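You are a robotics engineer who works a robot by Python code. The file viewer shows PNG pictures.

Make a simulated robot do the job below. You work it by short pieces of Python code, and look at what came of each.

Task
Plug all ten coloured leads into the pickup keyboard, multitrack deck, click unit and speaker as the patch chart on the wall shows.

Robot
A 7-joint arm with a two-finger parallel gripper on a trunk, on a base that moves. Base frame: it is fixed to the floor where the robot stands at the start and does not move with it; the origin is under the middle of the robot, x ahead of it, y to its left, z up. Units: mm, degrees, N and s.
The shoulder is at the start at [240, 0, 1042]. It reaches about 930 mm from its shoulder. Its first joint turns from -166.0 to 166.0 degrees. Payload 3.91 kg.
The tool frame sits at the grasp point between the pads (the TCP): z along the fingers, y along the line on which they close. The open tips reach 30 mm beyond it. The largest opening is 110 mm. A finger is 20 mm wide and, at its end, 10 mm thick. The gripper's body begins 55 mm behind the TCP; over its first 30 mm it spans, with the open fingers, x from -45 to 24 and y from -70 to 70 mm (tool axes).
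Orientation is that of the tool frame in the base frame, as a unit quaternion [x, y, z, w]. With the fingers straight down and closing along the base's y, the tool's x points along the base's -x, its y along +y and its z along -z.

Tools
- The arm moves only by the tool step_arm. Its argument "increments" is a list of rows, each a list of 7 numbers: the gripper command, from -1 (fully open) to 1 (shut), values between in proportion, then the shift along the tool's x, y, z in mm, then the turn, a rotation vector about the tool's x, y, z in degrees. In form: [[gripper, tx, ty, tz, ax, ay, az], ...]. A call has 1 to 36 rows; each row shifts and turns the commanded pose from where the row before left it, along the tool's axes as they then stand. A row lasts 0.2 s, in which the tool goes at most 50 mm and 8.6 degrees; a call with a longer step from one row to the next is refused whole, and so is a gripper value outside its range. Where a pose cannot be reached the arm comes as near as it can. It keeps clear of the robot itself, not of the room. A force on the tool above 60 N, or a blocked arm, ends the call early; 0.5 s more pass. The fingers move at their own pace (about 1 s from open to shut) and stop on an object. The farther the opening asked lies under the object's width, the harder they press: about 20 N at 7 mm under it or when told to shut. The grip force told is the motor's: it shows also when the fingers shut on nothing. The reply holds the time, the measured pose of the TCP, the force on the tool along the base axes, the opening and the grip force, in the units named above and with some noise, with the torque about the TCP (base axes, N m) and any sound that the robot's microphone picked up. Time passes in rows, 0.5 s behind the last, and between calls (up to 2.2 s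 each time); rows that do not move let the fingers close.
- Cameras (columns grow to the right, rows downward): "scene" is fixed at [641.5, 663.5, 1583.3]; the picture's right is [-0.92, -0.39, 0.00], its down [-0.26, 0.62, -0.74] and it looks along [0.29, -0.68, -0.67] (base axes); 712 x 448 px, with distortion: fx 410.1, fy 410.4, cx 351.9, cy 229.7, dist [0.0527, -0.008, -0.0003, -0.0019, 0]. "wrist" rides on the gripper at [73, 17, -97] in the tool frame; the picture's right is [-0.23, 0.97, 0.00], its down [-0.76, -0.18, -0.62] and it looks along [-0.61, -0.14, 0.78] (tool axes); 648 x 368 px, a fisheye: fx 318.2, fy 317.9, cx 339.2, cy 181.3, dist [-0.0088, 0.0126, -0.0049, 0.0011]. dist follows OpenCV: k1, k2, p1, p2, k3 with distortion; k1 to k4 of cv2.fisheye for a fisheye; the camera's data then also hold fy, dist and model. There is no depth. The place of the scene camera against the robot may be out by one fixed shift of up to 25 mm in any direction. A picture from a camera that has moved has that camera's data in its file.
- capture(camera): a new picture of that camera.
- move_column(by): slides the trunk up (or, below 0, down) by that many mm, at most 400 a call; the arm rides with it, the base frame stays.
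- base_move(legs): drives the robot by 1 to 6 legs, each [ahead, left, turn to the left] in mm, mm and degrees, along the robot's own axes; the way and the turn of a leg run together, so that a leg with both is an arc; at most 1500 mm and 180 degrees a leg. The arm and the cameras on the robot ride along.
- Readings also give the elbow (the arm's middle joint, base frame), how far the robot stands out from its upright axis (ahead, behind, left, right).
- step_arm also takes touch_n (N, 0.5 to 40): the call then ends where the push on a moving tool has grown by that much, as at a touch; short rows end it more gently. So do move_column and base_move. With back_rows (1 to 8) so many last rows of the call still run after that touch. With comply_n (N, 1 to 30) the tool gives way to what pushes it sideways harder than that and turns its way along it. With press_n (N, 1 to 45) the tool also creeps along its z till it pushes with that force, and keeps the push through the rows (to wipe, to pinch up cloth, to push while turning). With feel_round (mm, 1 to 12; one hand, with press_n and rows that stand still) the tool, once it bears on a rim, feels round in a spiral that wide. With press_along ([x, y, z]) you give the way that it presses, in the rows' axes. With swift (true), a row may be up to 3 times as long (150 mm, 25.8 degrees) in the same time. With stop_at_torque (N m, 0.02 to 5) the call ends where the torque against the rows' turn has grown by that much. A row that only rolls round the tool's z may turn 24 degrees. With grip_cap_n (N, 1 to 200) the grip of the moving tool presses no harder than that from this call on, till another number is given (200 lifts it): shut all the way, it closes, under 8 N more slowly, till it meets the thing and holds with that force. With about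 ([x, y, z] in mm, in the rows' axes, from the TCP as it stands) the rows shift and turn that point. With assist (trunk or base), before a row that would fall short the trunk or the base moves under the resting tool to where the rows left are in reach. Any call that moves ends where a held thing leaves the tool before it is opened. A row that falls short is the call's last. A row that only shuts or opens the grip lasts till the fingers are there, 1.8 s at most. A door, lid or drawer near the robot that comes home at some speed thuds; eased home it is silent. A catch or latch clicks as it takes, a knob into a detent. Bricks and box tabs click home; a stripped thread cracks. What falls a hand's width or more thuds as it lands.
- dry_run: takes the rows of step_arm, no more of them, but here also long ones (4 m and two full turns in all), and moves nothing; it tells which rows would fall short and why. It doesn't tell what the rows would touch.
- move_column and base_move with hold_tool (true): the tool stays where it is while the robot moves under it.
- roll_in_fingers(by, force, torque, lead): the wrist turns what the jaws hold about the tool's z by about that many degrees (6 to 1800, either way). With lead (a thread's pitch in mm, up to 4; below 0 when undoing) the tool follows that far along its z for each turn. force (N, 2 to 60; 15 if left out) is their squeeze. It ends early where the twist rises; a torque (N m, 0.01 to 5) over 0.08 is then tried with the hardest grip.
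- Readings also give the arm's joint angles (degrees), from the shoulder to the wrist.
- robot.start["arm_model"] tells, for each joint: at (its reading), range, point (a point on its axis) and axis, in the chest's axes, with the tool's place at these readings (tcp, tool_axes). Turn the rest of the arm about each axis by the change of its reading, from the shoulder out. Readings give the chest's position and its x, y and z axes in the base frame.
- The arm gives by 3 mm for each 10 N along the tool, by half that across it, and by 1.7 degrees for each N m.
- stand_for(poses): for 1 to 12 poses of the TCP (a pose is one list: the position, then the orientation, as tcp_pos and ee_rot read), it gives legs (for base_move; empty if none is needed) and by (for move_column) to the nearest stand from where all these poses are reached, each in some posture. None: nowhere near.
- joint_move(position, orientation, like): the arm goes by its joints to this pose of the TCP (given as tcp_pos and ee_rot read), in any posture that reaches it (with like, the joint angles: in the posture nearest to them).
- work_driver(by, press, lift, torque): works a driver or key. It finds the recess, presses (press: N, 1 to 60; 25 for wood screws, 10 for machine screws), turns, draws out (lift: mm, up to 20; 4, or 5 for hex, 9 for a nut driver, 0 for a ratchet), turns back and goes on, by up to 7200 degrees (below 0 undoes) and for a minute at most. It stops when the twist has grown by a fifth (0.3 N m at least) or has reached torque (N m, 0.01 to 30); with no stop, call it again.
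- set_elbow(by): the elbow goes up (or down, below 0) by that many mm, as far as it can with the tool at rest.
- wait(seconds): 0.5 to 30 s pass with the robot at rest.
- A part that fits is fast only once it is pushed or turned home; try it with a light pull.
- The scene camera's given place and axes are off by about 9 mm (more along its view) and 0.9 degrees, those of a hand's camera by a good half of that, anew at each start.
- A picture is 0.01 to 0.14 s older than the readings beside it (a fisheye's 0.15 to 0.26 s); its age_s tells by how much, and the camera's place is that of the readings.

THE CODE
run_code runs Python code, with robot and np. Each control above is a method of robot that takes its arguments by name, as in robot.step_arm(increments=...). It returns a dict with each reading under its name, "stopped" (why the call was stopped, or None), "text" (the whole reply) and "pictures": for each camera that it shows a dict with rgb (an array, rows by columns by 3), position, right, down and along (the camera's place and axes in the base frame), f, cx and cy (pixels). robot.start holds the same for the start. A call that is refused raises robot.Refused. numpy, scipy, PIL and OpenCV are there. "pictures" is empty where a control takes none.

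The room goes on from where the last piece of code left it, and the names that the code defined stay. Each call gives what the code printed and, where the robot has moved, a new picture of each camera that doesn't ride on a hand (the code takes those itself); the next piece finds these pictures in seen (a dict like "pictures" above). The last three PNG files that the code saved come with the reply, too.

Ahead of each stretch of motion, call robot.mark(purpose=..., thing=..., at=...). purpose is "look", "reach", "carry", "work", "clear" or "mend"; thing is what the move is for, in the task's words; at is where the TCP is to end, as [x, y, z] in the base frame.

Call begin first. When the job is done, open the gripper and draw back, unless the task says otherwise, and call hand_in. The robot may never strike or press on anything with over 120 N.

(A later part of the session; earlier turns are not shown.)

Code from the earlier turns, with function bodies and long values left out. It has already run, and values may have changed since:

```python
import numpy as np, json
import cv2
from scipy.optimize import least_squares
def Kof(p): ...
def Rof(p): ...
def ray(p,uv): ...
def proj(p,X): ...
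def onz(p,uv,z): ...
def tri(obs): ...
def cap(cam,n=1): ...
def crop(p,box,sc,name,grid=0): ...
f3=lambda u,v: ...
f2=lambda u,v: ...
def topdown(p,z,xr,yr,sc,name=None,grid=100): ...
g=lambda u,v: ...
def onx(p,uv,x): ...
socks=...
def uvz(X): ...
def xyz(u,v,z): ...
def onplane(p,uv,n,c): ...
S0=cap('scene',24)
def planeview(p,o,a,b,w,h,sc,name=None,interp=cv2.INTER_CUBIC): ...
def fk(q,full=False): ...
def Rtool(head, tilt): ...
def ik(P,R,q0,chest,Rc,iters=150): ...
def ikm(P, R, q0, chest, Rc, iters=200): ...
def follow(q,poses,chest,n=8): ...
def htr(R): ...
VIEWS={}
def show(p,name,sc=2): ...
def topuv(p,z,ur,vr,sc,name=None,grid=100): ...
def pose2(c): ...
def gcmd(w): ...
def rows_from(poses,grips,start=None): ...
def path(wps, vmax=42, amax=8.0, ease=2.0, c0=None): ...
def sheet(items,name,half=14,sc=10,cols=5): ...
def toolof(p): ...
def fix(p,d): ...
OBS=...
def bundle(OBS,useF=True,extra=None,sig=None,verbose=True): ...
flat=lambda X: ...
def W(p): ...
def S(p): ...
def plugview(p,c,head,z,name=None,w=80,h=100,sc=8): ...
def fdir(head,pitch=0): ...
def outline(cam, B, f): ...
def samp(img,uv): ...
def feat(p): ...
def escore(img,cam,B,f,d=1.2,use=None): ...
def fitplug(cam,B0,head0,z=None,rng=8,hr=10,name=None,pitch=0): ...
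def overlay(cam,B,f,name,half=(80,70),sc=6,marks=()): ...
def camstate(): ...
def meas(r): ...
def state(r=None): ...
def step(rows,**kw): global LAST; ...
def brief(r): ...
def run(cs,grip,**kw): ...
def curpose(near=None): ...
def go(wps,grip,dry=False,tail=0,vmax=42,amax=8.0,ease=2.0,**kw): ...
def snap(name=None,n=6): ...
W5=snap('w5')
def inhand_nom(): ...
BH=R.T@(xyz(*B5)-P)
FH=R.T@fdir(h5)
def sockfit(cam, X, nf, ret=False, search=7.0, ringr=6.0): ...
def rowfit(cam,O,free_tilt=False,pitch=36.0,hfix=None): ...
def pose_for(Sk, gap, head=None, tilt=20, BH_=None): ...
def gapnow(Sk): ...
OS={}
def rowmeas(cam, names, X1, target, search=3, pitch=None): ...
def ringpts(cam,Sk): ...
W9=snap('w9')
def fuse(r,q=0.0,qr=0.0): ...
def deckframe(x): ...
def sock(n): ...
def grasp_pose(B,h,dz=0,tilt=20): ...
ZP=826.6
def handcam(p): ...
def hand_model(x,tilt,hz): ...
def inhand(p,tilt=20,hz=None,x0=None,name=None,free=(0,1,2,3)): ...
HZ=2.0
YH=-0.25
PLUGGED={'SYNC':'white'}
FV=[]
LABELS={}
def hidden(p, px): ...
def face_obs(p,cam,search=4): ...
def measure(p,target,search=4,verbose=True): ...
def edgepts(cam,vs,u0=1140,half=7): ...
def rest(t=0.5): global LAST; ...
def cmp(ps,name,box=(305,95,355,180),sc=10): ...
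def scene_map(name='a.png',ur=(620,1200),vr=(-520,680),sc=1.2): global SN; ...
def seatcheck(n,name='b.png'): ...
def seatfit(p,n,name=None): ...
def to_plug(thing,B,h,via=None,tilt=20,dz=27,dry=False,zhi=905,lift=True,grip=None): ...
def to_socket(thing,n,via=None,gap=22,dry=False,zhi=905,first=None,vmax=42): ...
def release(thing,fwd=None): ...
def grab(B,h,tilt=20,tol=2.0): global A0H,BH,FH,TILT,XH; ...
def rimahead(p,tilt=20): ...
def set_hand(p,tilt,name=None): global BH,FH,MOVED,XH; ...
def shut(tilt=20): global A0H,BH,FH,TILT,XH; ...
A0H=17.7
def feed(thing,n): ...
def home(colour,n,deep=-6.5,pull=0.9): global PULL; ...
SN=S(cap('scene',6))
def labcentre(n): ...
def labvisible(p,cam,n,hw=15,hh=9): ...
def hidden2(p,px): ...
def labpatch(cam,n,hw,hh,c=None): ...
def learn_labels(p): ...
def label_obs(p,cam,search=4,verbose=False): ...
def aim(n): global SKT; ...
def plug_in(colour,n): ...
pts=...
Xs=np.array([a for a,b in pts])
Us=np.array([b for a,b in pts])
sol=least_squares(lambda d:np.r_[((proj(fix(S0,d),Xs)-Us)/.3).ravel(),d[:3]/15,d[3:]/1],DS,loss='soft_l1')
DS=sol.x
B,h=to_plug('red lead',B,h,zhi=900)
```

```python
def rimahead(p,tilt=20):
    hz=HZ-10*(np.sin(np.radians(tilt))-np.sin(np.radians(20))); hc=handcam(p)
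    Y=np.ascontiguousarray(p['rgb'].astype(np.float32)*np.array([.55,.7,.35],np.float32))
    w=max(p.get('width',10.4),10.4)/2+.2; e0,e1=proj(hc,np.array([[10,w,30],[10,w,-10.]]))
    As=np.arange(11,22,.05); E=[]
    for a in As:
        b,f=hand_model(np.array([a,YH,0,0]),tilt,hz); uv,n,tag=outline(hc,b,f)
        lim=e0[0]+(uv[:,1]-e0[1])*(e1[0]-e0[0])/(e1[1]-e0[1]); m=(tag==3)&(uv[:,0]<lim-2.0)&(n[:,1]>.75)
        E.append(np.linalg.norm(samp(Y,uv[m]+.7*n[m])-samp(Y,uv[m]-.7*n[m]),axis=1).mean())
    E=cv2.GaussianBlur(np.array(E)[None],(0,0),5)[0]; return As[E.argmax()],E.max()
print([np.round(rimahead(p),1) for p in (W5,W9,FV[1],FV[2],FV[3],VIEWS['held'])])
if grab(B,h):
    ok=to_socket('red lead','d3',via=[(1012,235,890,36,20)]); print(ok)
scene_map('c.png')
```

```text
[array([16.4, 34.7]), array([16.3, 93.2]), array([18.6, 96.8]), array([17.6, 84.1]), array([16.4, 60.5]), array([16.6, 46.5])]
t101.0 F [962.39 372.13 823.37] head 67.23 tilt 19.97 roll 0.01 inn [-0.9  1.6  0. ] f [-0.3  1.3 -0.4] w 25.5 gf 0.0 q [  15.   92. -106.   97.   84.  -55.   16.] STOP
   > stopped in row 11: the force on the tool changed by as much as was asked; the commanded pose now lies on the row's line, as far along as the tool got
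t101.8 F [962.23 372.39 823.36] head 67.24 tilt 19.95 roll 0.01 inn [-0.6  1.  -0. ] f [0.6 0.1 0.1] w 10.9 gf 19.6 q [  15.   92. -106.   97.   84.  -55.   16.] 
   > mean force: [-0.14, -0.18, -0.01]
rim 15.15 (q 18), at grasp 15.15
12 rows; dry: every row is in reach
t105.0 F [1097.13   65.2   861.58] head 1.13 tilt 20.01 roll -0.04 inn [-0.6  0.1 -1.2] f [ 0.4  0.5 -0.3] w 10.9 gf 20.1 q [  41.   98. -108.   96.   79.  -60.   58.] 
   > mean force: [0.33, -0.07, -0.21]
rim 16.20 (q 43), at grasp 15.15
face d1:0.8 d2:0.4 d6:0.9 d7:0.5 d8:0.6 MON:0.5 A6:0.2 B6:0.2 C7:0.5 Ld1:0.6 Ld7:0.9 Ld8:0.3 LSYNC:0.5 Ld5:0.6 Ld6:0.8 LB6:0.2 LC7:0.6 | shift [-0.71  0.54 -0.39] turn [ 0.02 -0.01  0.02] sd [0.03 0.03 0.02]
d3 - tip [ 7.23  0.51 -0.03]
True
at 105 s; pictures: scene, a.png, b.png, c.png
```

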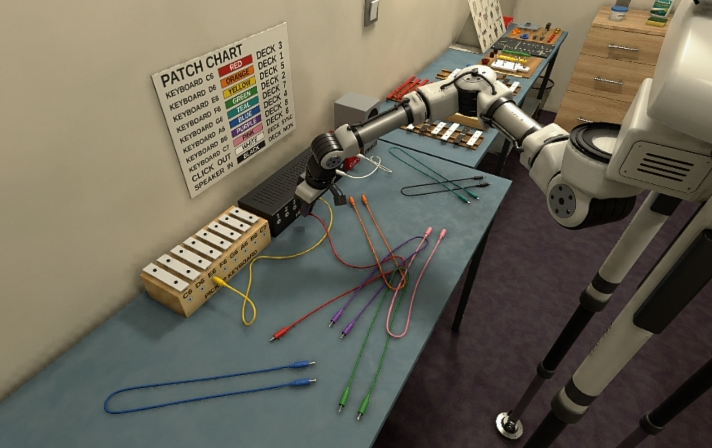

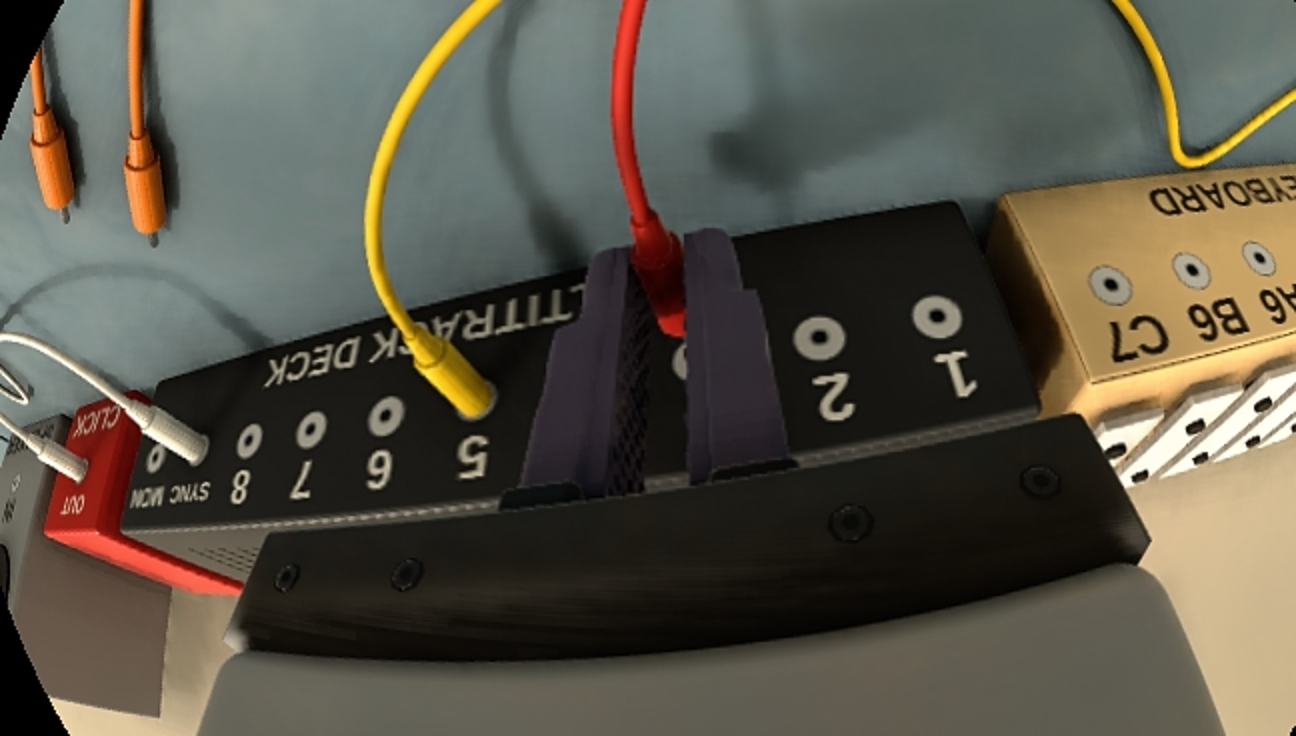

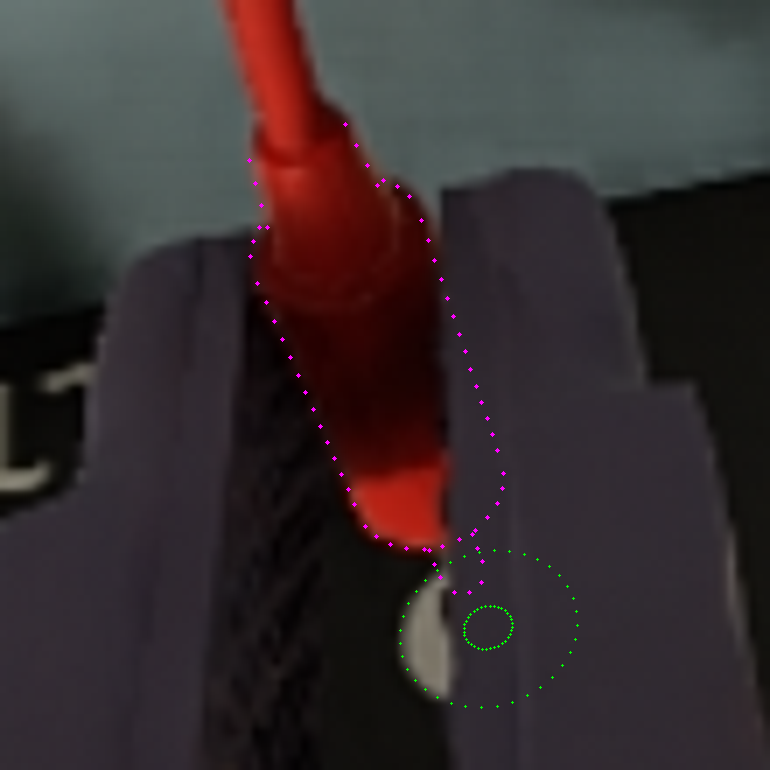

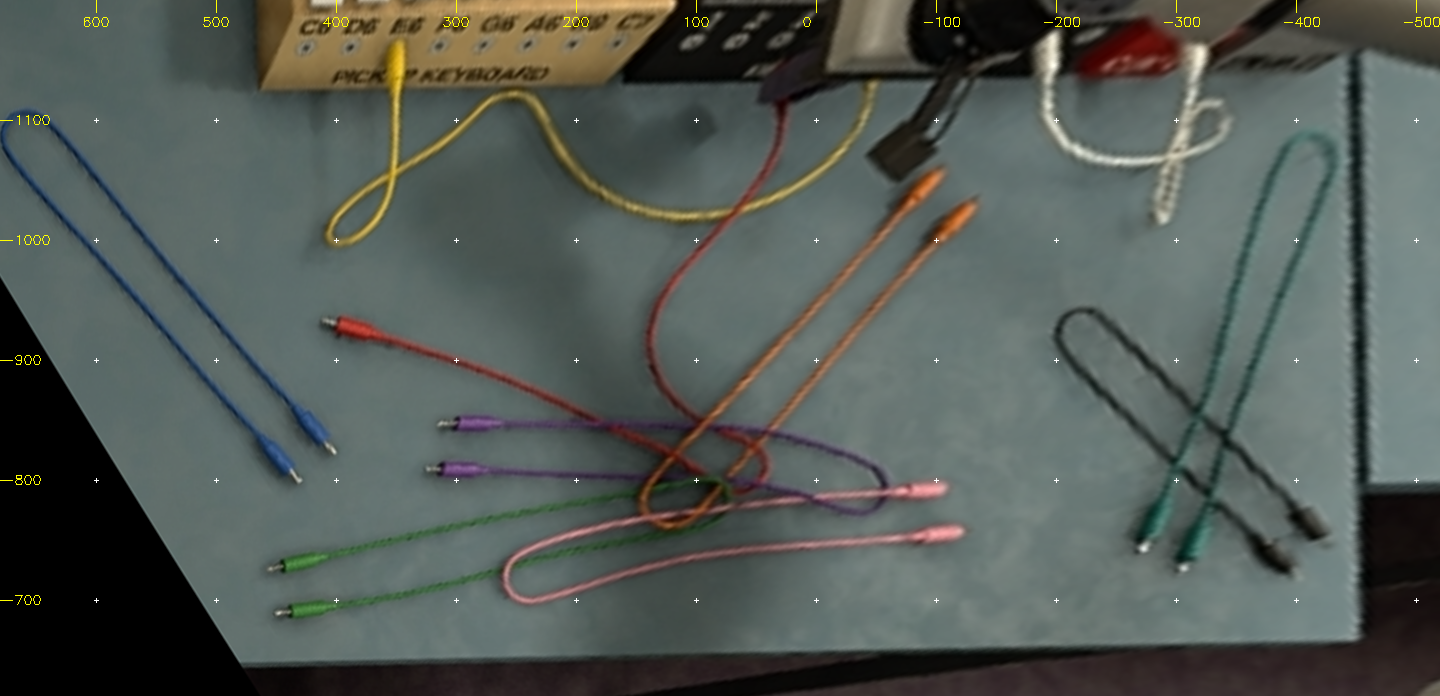

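```python
if plug_in('red','d3'):
    SN=S(cap('scene',6)); B,h=fitplug(SN,(1053,-98),-45,rng=6)
    release('red lead')
    B,h=to_plug('orange lead',B,h,zhi=895)
```

```text
t106.6 F [1108.62   65.73  861.91] head 0.99 tilt 19.97 roll 0.01 inn [ 1.  -0.4  1.2] f [-3.1 -0.2  1.1] w 10.9 gf 20.0 q [  40.   98. -107.   93.   80.  -61.   56.] 
gap 9.7
t109.8 F [1117.32   66.19  861.76] head 0.99 tilt 20.02 roll 0.02 inn [-0.6  0.7  0.7] f [ 2.6 -0.8  1.2] w 10.8 gf 20.4 q [  39.   97. -107.   91.   80.  -61.   55.] 
   > mean force: [1.97, -1.14, 0.82]
   > heard: snap
socket - barrel front [ 0.34  0.04 -0.73] sd [0.03 0.03 0.02]
pull 2.1
SEATED red d3
plug front [1051.56  -94.49  826.6 ] head -44.4 score 7.42
t110.5 F [1118.16   66.23  861.6 ] head 0.98 tilt 20.09 roll 0.05 inn [-0.1  0.  -0.6] f [-0.2  0.9 -0.3] w 26.0 gf 0.1 q [  39.   97. -107.   91.   80.  -61.   55.] 
9 rows; dry: every row is in reach
t113.0 F [1039.67  -83.07  850.7 ] head -44.43 tilt 19.99 roll 0.03 inn [-1.   0.5 -1.3] f [ 0.   1.1 -0.4] w 26.0 gf 0.1 q [  54.  102. -111.  103.   76.  -68.   98.] 
   > mean force: [-0.07, -0.23, -0.11]
plug front [1053.54  -96.9   826.6 ] head -42.1 score 7.00
at 113 s; pictures: scene, a.png, b.png
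```

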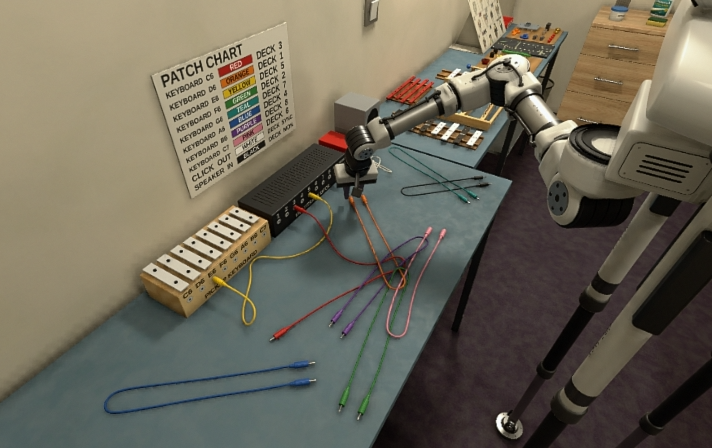

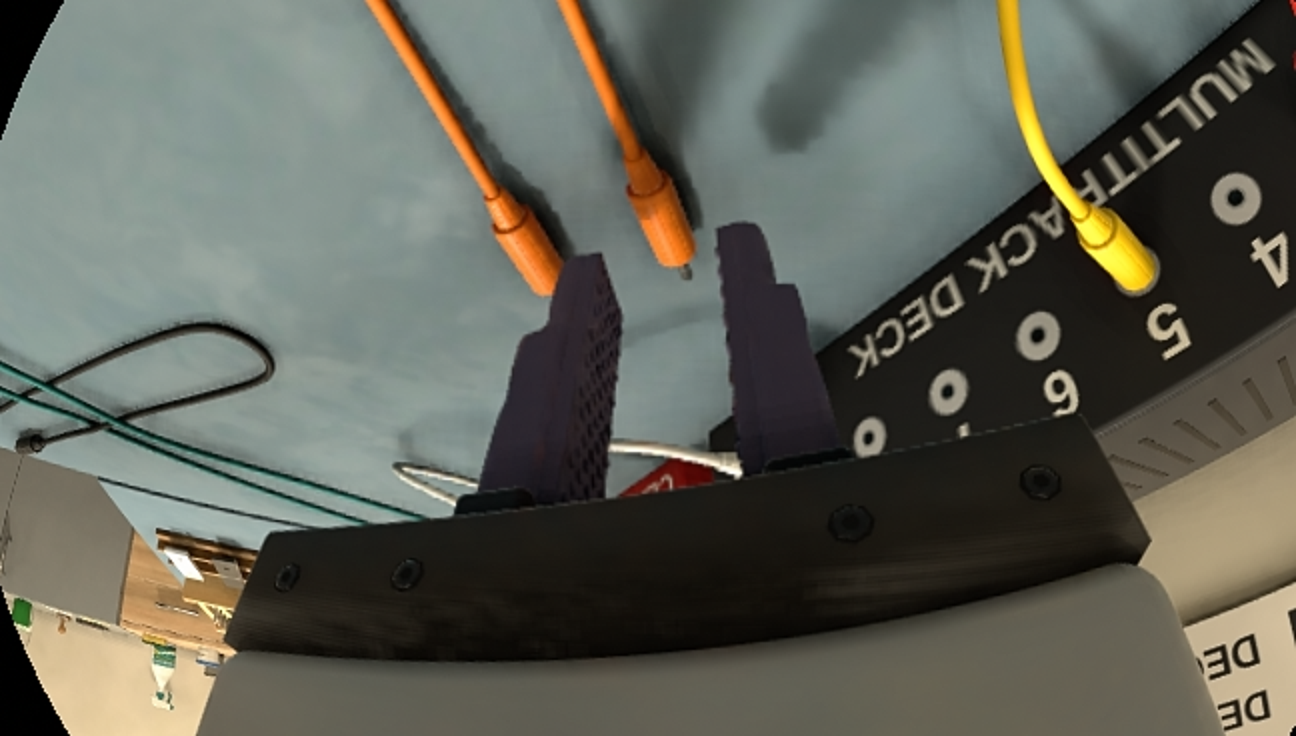

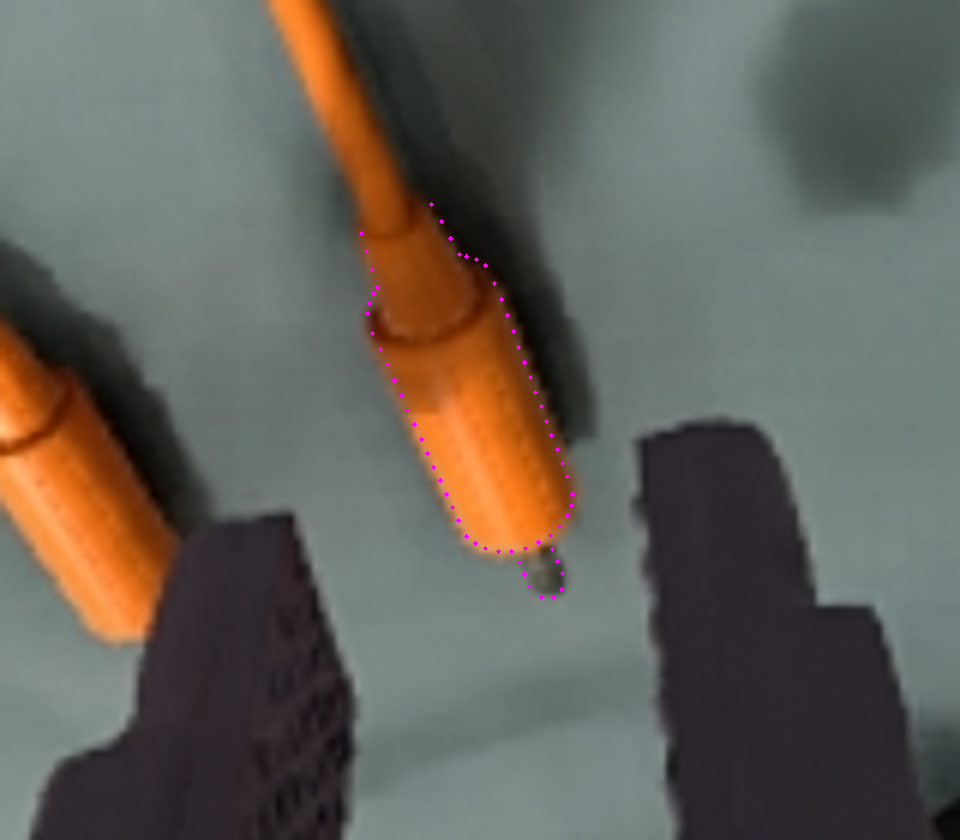

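```python
if grab(B,h):
    ok=to_socket('orange lead','d1',via=[(1042,-20,898,-30,20),(1050,85,900,-9,20)]); print(ok)
scene_map('c.png')
```

```text
t115.9 F [1041.64  -86.15  822.56] head -42.17 tilt 19.98 roll 0.04 inn [-0.1  0.   0. ] f [-0.1  0.4  0.9] w 26.0 gf 0.1 q [  53.   99. -114.  102.   73.  -66.   97.] STOP
   > stopped in row 12: the force on the tool changed by as much as was asked; the commanded pose now lies on the row's line, as far along as the tool got
t116.7 F [1041.63  -86.16  822.55] head -42.21 tilt 19.97 roll 0.06 inn [-0.  -0.1 -0. ] f [ 0.1 -0.1 -0.2] w 10.9 gf 19.9 q [  53.   99. -114.  102.   73.  -66.   97.] 
   > mean force: [0.19, -0.24, 0.13]
rim 16.55 (q 33), at grasp 16.55
10 rows; dry: every row is in reach
t119.6 F [1095.32  135.85  862.32] head 0.95 tilt 19.89 roll 0.04 inn [0.3 1.4 0.3] f [ 0.6 -0.8 -0.9] w 10.9 gf 20.0 q [  33.   98. -108.   94.   79.  -62.   65.] 
   > mean force: [0.21, -0.09, -0.27]
rim 16.55 (q 71), at grasp 16.55
face d4:0.1 d6:0.8 d7:0.2 d8:0.2 F6:0.6 G6:0.6 A6:0.6 B6:0.3 C7:0.5 Ld3:0.4 Ld4:0.1 Ld7:0.7 Ld5:0.1 Ld6:0.5 LG6:0.1 LA6:0.3 LB6:0.3 LC7:0.7 | shift [-0.46  0.4  -0.49] turn [-0.07 -0.08  0.11] sd [0.03 0.03 0.02]
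d1 - tip [ 7.41 -0.2  -0.6 ]
True
at 120 s; pictures: scene, a.png, b.png, c.png
```

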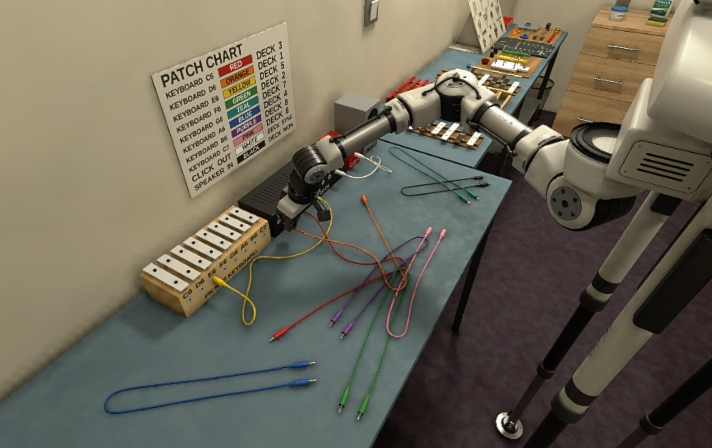

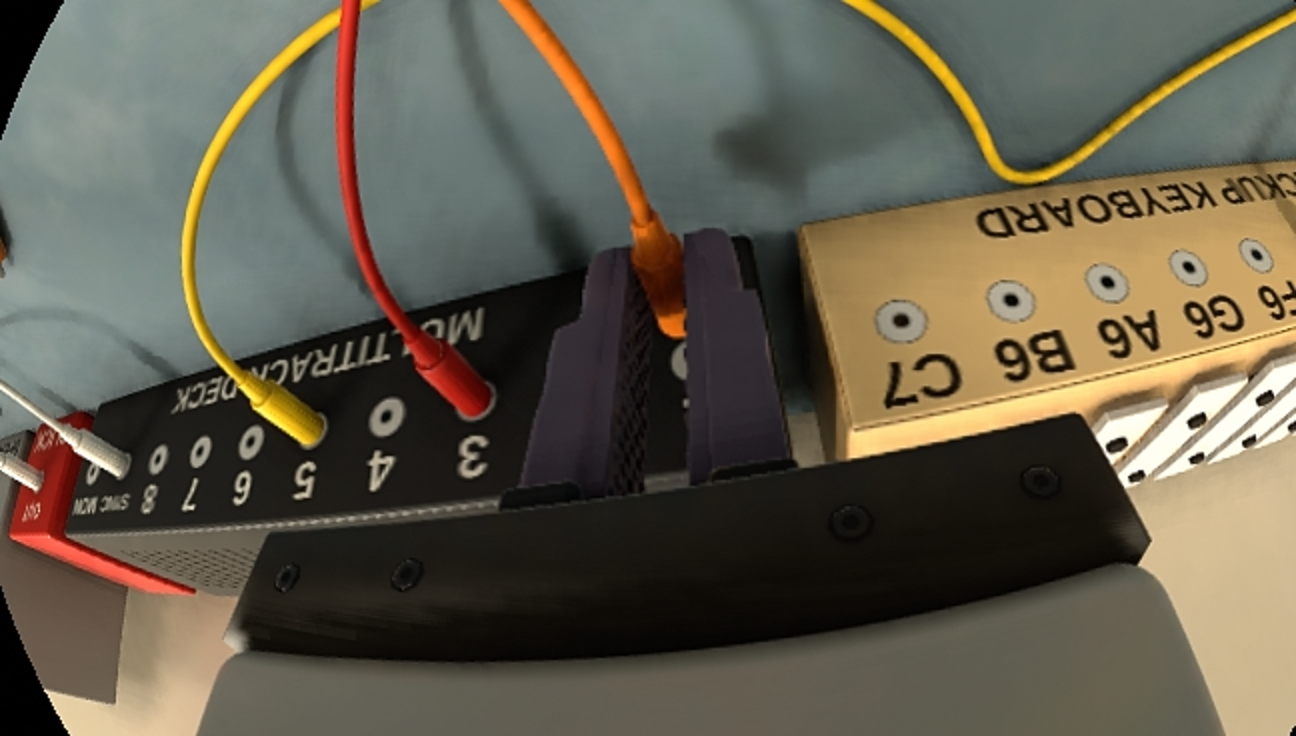

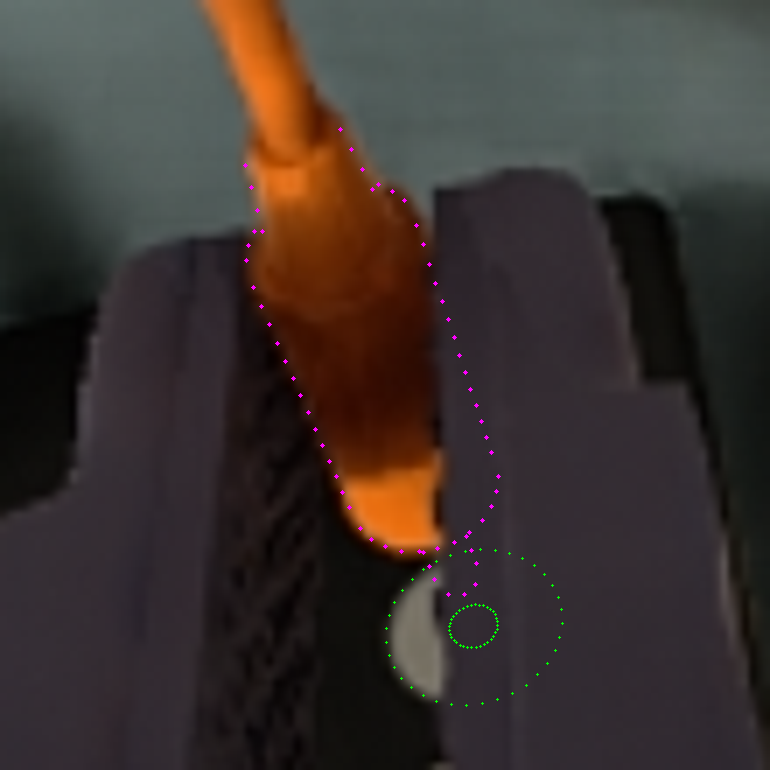

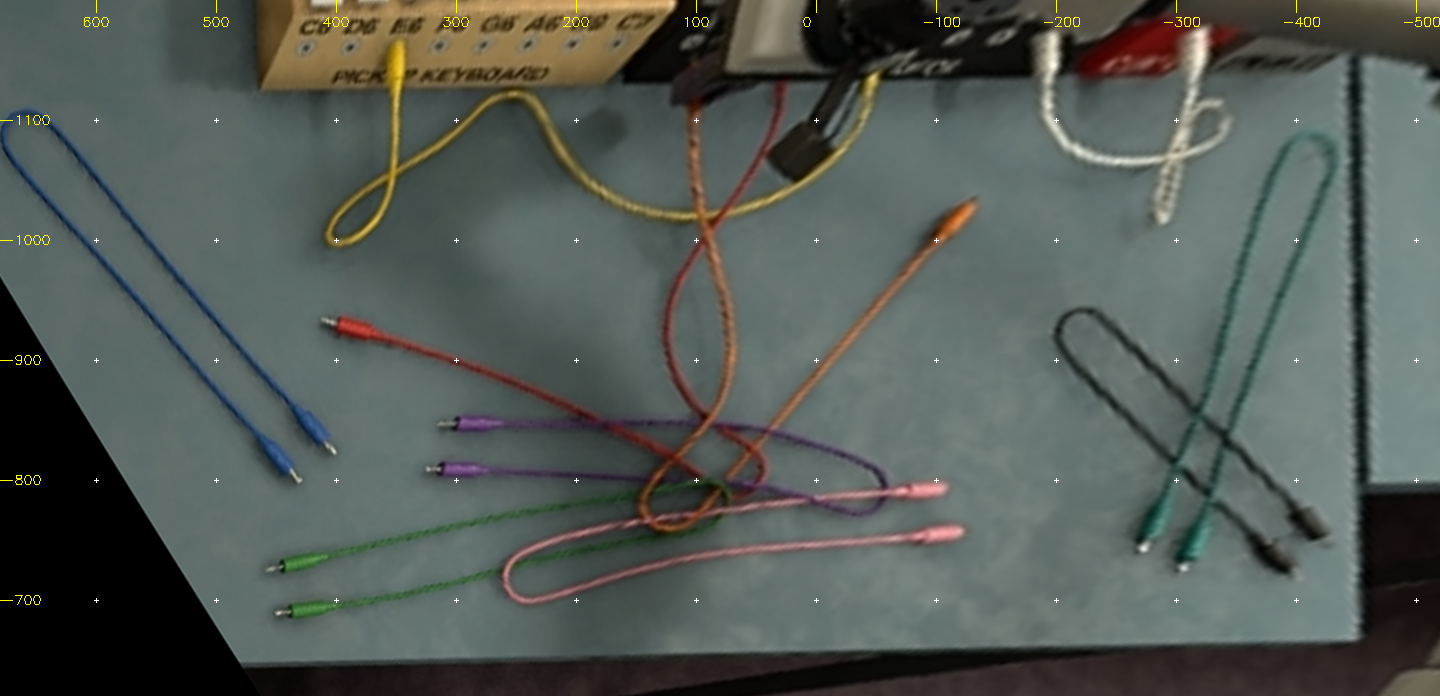

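```python
def next_plug(prev,thing,B0,h0,rng=6,**kw):
    global SN
    SN=S(cap('scene',6)); B,h=fitplug(SN,B0,h0,rng=rng) if rng else (np.r_[B0[:2],ZP],h0)
    release(prev); return to_plug(thing,B,h,**kw)
Bo,ho=fitplug(SN,(1025,-125),-44,rng=4)
if plug_in('orange','d1'):
    B,h=next_plug('orange lead','orange lead',Bo,ho,rng=0,zhi=905)
```

```text
plug front [1022.25 -118.62  826.6 ] head -42.5 score 7.45
t121.2 F [1106.68  135.67  861.44] head 1.00 tilt 19.99 roll 0.01 inn [-0.3 -0.1 -1. ] f [-2.8  1.2  2.6] w 10.8 gf 20.2 q [  32.   98. -107.   91.   79.  -62.   63.] 
gap 10.1
t124.3 F [1115.74  135.72  861.86] head 1.00 tilt 20.00 roll 0.00 inn [-0.5 -0.7  0.9] f [ 3.3  1.5 -0.2] w 10.8 gf 19.5 q [  31.   98. -107.   89.   80.  -62.   62.] 
   > mean force: [1.19, 0.74, -0.58]
   > heard: snap
socket - barrel front [-0.1   0.17 -0.49] sd [0.03 0.03 0.02]
pull 1.1
SEATED orange d1
t125.2 F [1116.31  135.59  862.05] head 0.99 tilt 20.01 roll 0.03 inn [ 0.5 -0.5  0.7] f [-0.4 -0.6 -0.1] w 25.9 gf 0.0 q [  31.   98. -107.   89.   80.  -62.   62.] 
10 rows; dry: every row is in reach
t127.9 F [1011.18 -108.18  851.12] head -42.43 tilt 20.09 roll 0.06 inn [ 1.2 -0.6 -0.4] f [-1.  -1.1 -0.3] w 25.9 gf 0.0 q [  60.  103. -112.  108.   74.  -66.   97.] 
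   > mean force: [0.04, -0.01, 0.22]
plug front [1025.23 -123.26  826.6 ] head -43.3 score 7.08
at 128 s; pictures: scene, a.png, b.png
```

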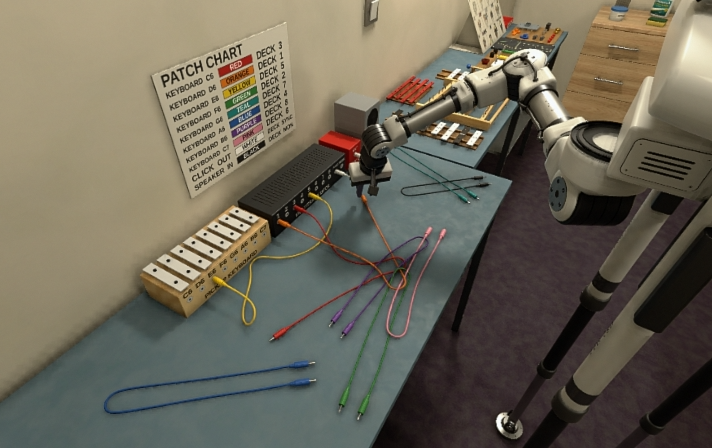

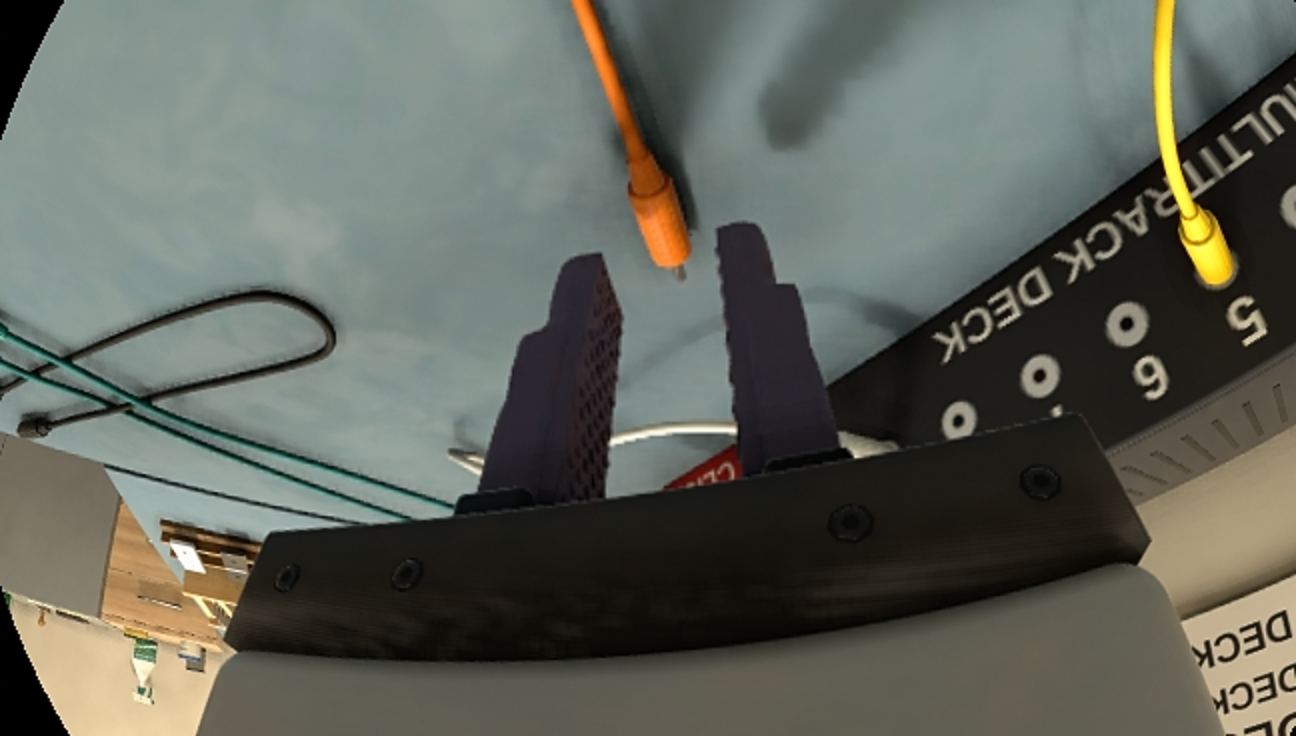

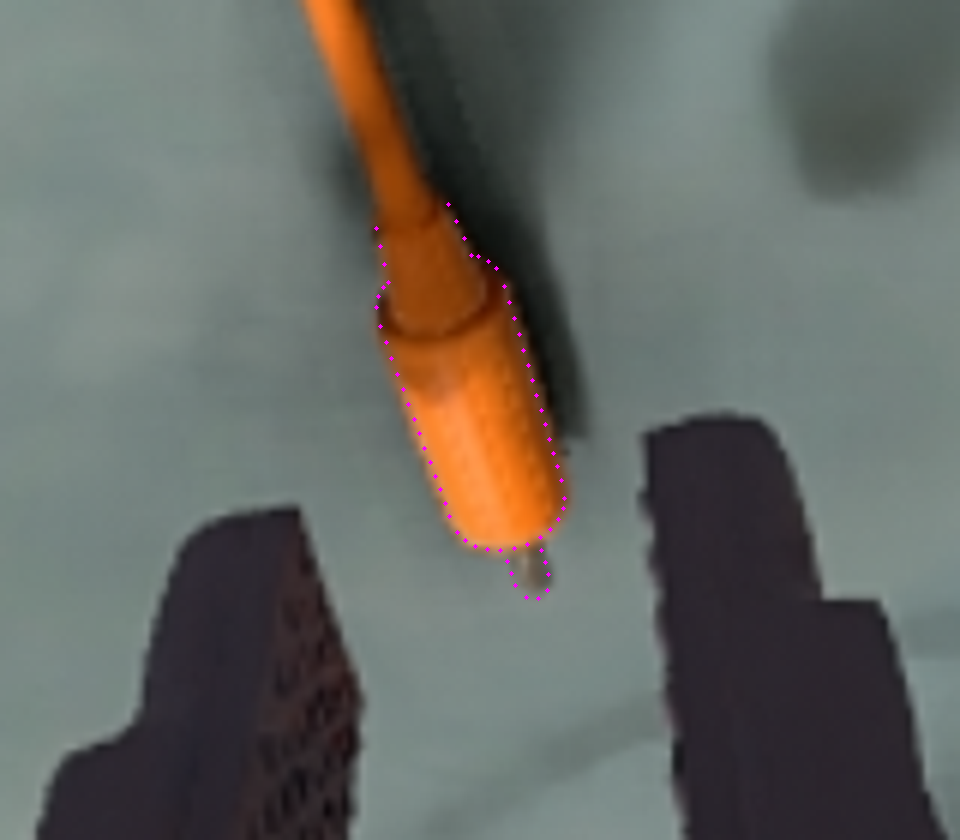

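```python
home.__defaults__=(-6.5,1.4)
ZG=823.6
if grab(B,h):
    ok=to_socket('orange lead','D6',via=[(1015,0,905,-33,20),(1020,200,910,-12,20),(1046,372,900,-1,20)],vmax=32); print(ok)
scene_map('c.png')
```

```text
t130.8 F [1013.24 -112.83  823.85] head -43.25 tilt 20.03 roll -0.02 inn [-1.  -1.5  0. ] f [ 0.9 -0.2  0.9] w 25.9 gf 0.1 q [  59.  100. -114.  107.   71.  -66.   98.] STOP
   > stopped in row 12: the force on the tool changed by as much as was asked; the commanded pose now lies on the row's line, as far along as the tool got
t131.7 F [1013.09 -113.08  823.85] head -43.21 tilt 20.04 roll -0.02 inn [-0.6 -0.9 -0. ] f [-0.2  0.8 -1.2] w 11.1 gf 20.2 q [  59.  100. -114.  107.   71.  -66.   98.] 
   > mean force: [-0.07, 0.08, 0.22]
rim 17.50 (q 31), at grasp 17.50
17 rows; dry: every row is in reach
t136.8 F [1091.09  403.92  861.33] head 0.82 tilt 19.82 roll -0.00 inn [ 1.9 -1.4 -0.9] f [-0.6 -0.8  0.1] w 11.0 gf 20.4 q [  -5.   92. -105.   63.   80.  -71.   72.] 
   > mean force: [-0.6, -0.6, -0.18]
rim 17.55 (q 38), at grasp 17.50
face C6:0.4 F6:0.6 G6:0.9 A6:1.2 B6:0.4 C7:0.2 LC6:0.4 LG6:0.6 LA6:0.7 LB6:0.4 LC7:0.1 | shift [-1.06 -0.49 -0.63] turn [-0.04 -0.04 -0.  ] sd [0.11 0.04 0.07]
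D6 - tip [5.55 0.87 0.15]
True
at 137 s; pictures: scene, a.png, b.png, c.png
```

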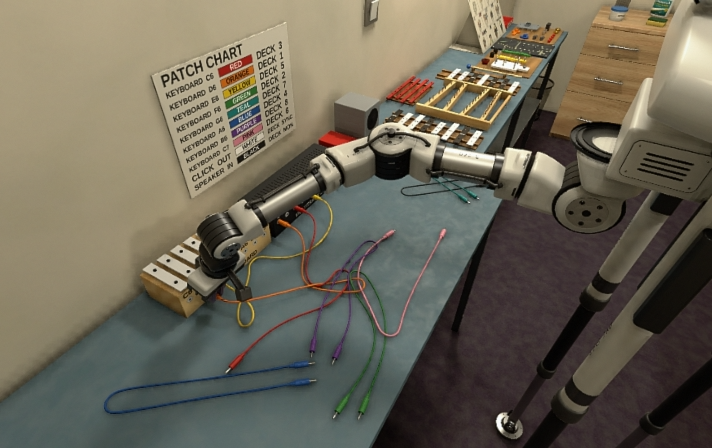

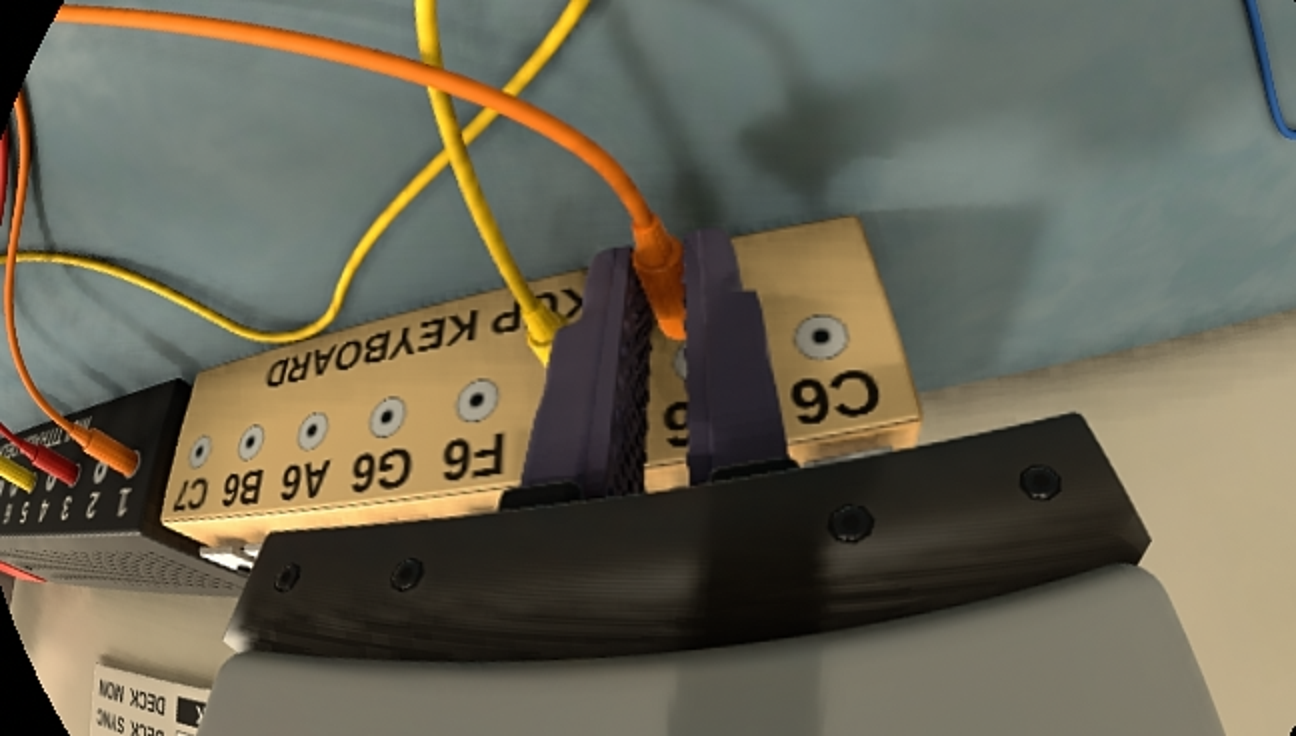

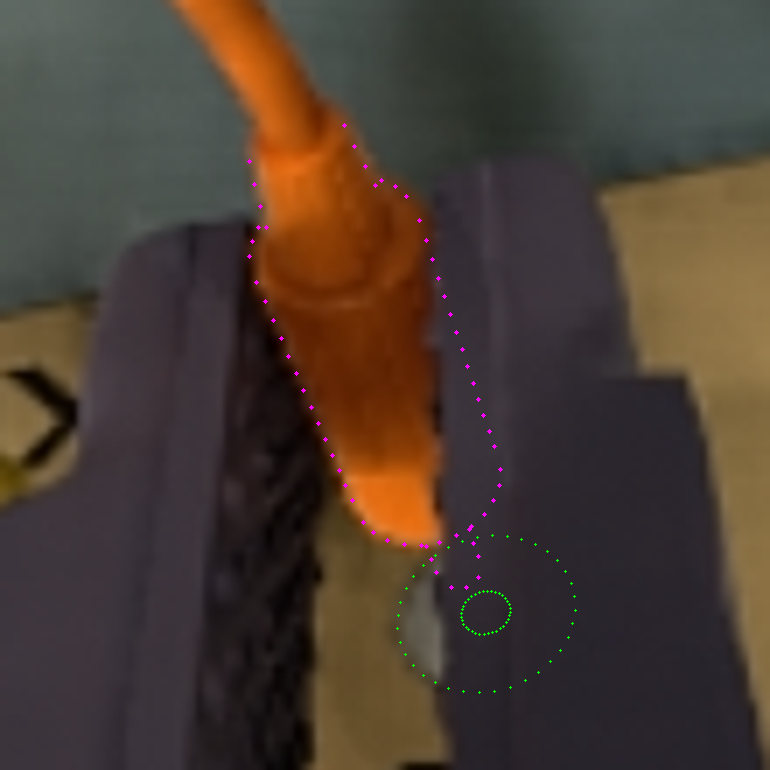

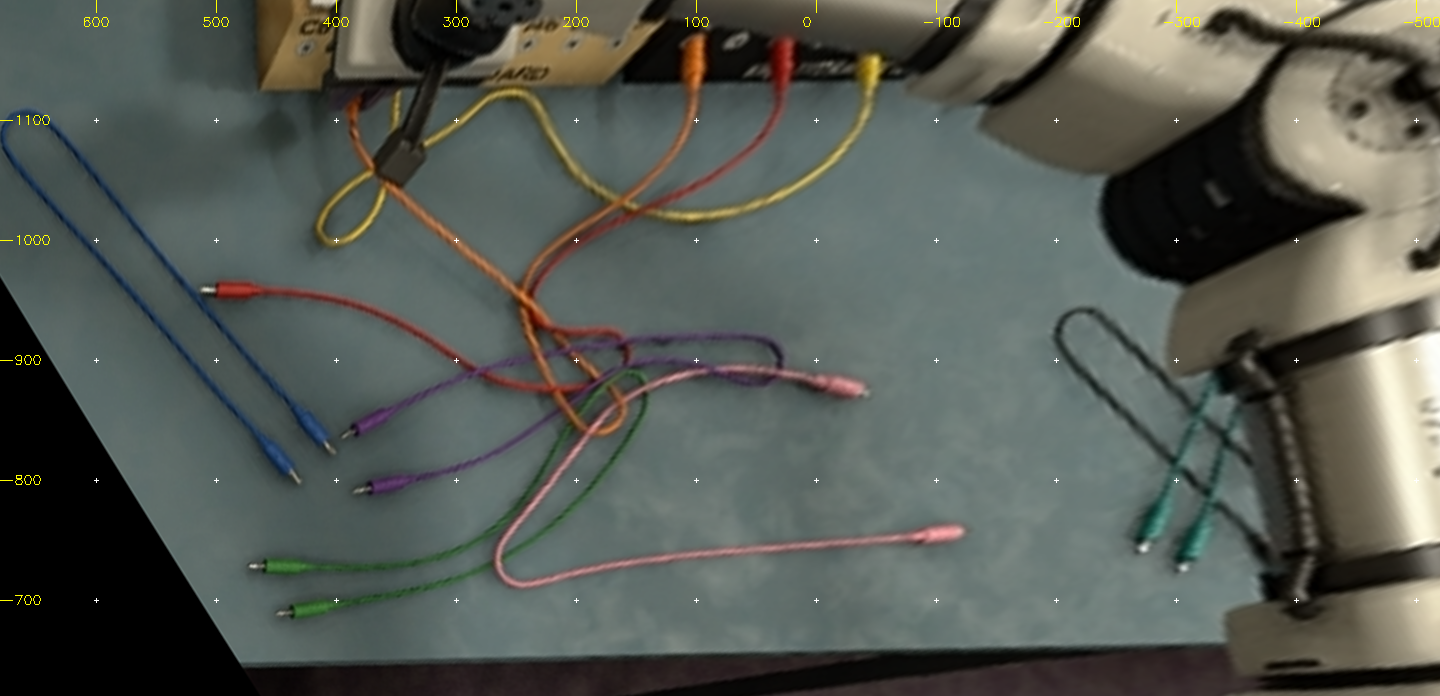

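```python
if plug_in('orange','D6'):
    scene_map('c.png')
    B,h=next_plug('orange lead','red lead',(959,499),90,rng=12,zhi=900)
```

```text
t138.5 F [1098.12  405.33  861.76] head 0.96 tilt 20.01 roll -0.02 inn [-0.3  1.8  1.1] f [ 0.7 -2.3  1.5] w 11.0 gf 19.9 q [  -6.   92. -105.   61.   80.  -71.   70.] STOP
   > stopped in row 5: the force on the tool changed by as much as was asked; the commanded pose now lies on the row's line, as far along as the tool got
gap 12.5
!! not seated orange D6
at 139 s; pictures: scene
```

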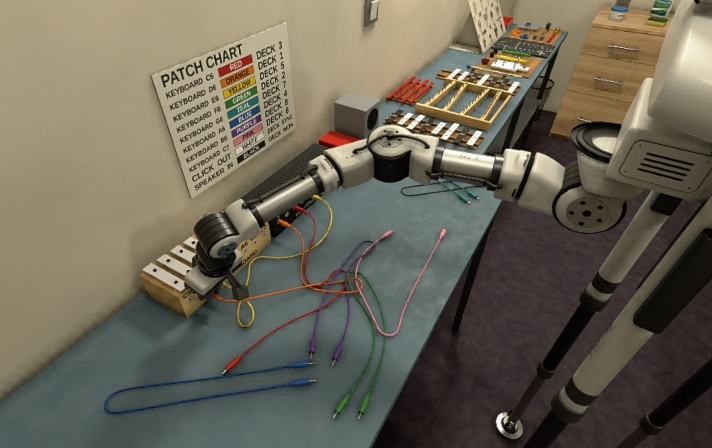

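```python
rest()
p=snap(); set_hand(p,20); Sk,sd=measure(p,'D6'); P,R=state(); print(Sk-uvz(P+R@BH), SKT, Sk); inhand(p)
overlay(W(p),P+R@BH,R@FH,'b.png',half=(55,55),sc=8,marks=ringpts(W(p),Sk))
```

```text
t139.0 F [1097.82  405.56  861.88] head 0.93 tilt 20.02 roll -0.03 inn [-0.6  1.   0.5] f [ 1.8 -1.   2.6] w 11.0 gf 20.0 q [  -6.   92. -105.   61.   80.  -71.   70.] 
   > mean force: [0.11, -1.88, 1.93]
rim 18.00 (q 41), at grasp 17.50
face C6:0.5 F6:0.6 G6:0.6 A6:0.5 B6:0.5 C7:0.1 LC6:1.0 LG6:0.5 LA6:0.4 LB6:0.4 LC7:0.2 LF6:0.2 | shift [-1.59  0.33 -0.52] turn [ 0.05 -0.    0.16] sd [0.1  0.04 0.07]
[12.09  0.23 -0.58] [1127.93  404.99  863.57] [1127.39  405.82  863.68]
in hand: ahead 16.14 side -0.37 pitch 4.9 yaw 0.4 score 6.22
at 139 s; pictures: scene, b.png
```

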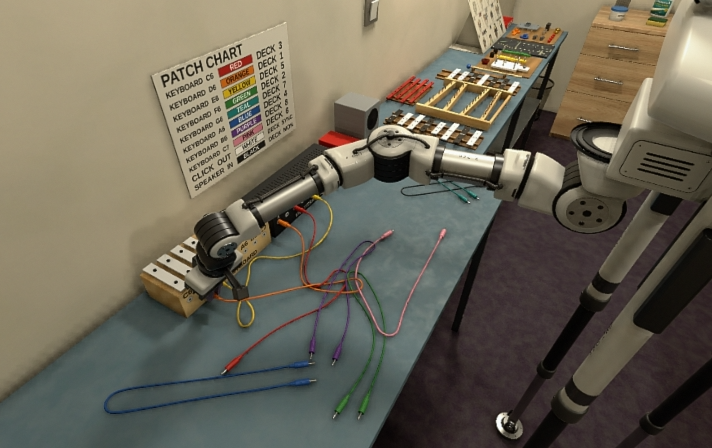

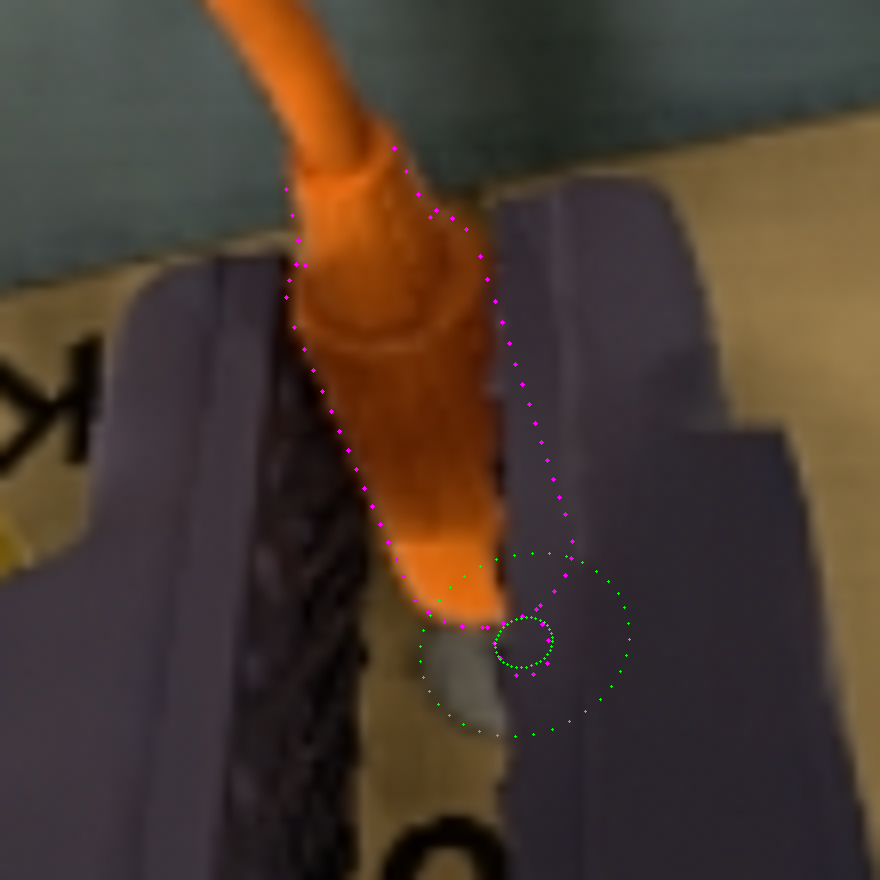

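```python
c0=curpose(); P,R=state(); SKT=uvz(P+R@BH)+np.array([12.09,0.2-0.5,0.5])
ok=home('orange','D6'); print(ok)
HZ=1.75
def set_hand(p,tilt,name=None):
    global BH,FH,XH,MOVED
    hz=HZ-10*(np.sin(np.radians(tilt))-np.sin(np.radians(20)))
    a,q=rimahead(p,tilt); d=a-A0H if q>10 else 0.0
    print('rim %.2f (q %.0f), at grasp %.2f'%(a,q,A0H))
    XH=np.array([A0H+0.5*d-0.3,YH,0,0]); BH,FH=hand_model(XH,tilt,hz+0.35*d); MOVED=d
    if abs(d)>2.5: print('!! plug moved in hand',d)
    return d
scene_map('c.png')
```

```text
t142.2 F [1108.65  405.29  862.43] head 1.03 tilt 20.03 roll 0.00 inn [0.4 0.4 0.2] f [3.6 0.3 0.5] w 11.1 gf 19.4 q [  -7.   91. -104.   58.   79.  -70.   68.] 
   > mean force: [2.74, 0.42, 0.31]
   > heard: snap
socket - barrel front [ 0.16  0.05 -0.62] sd [0.09 0.04 0.06]
pull 2.6
True
at 142 s; pictures: scene, b.png, c.png
```

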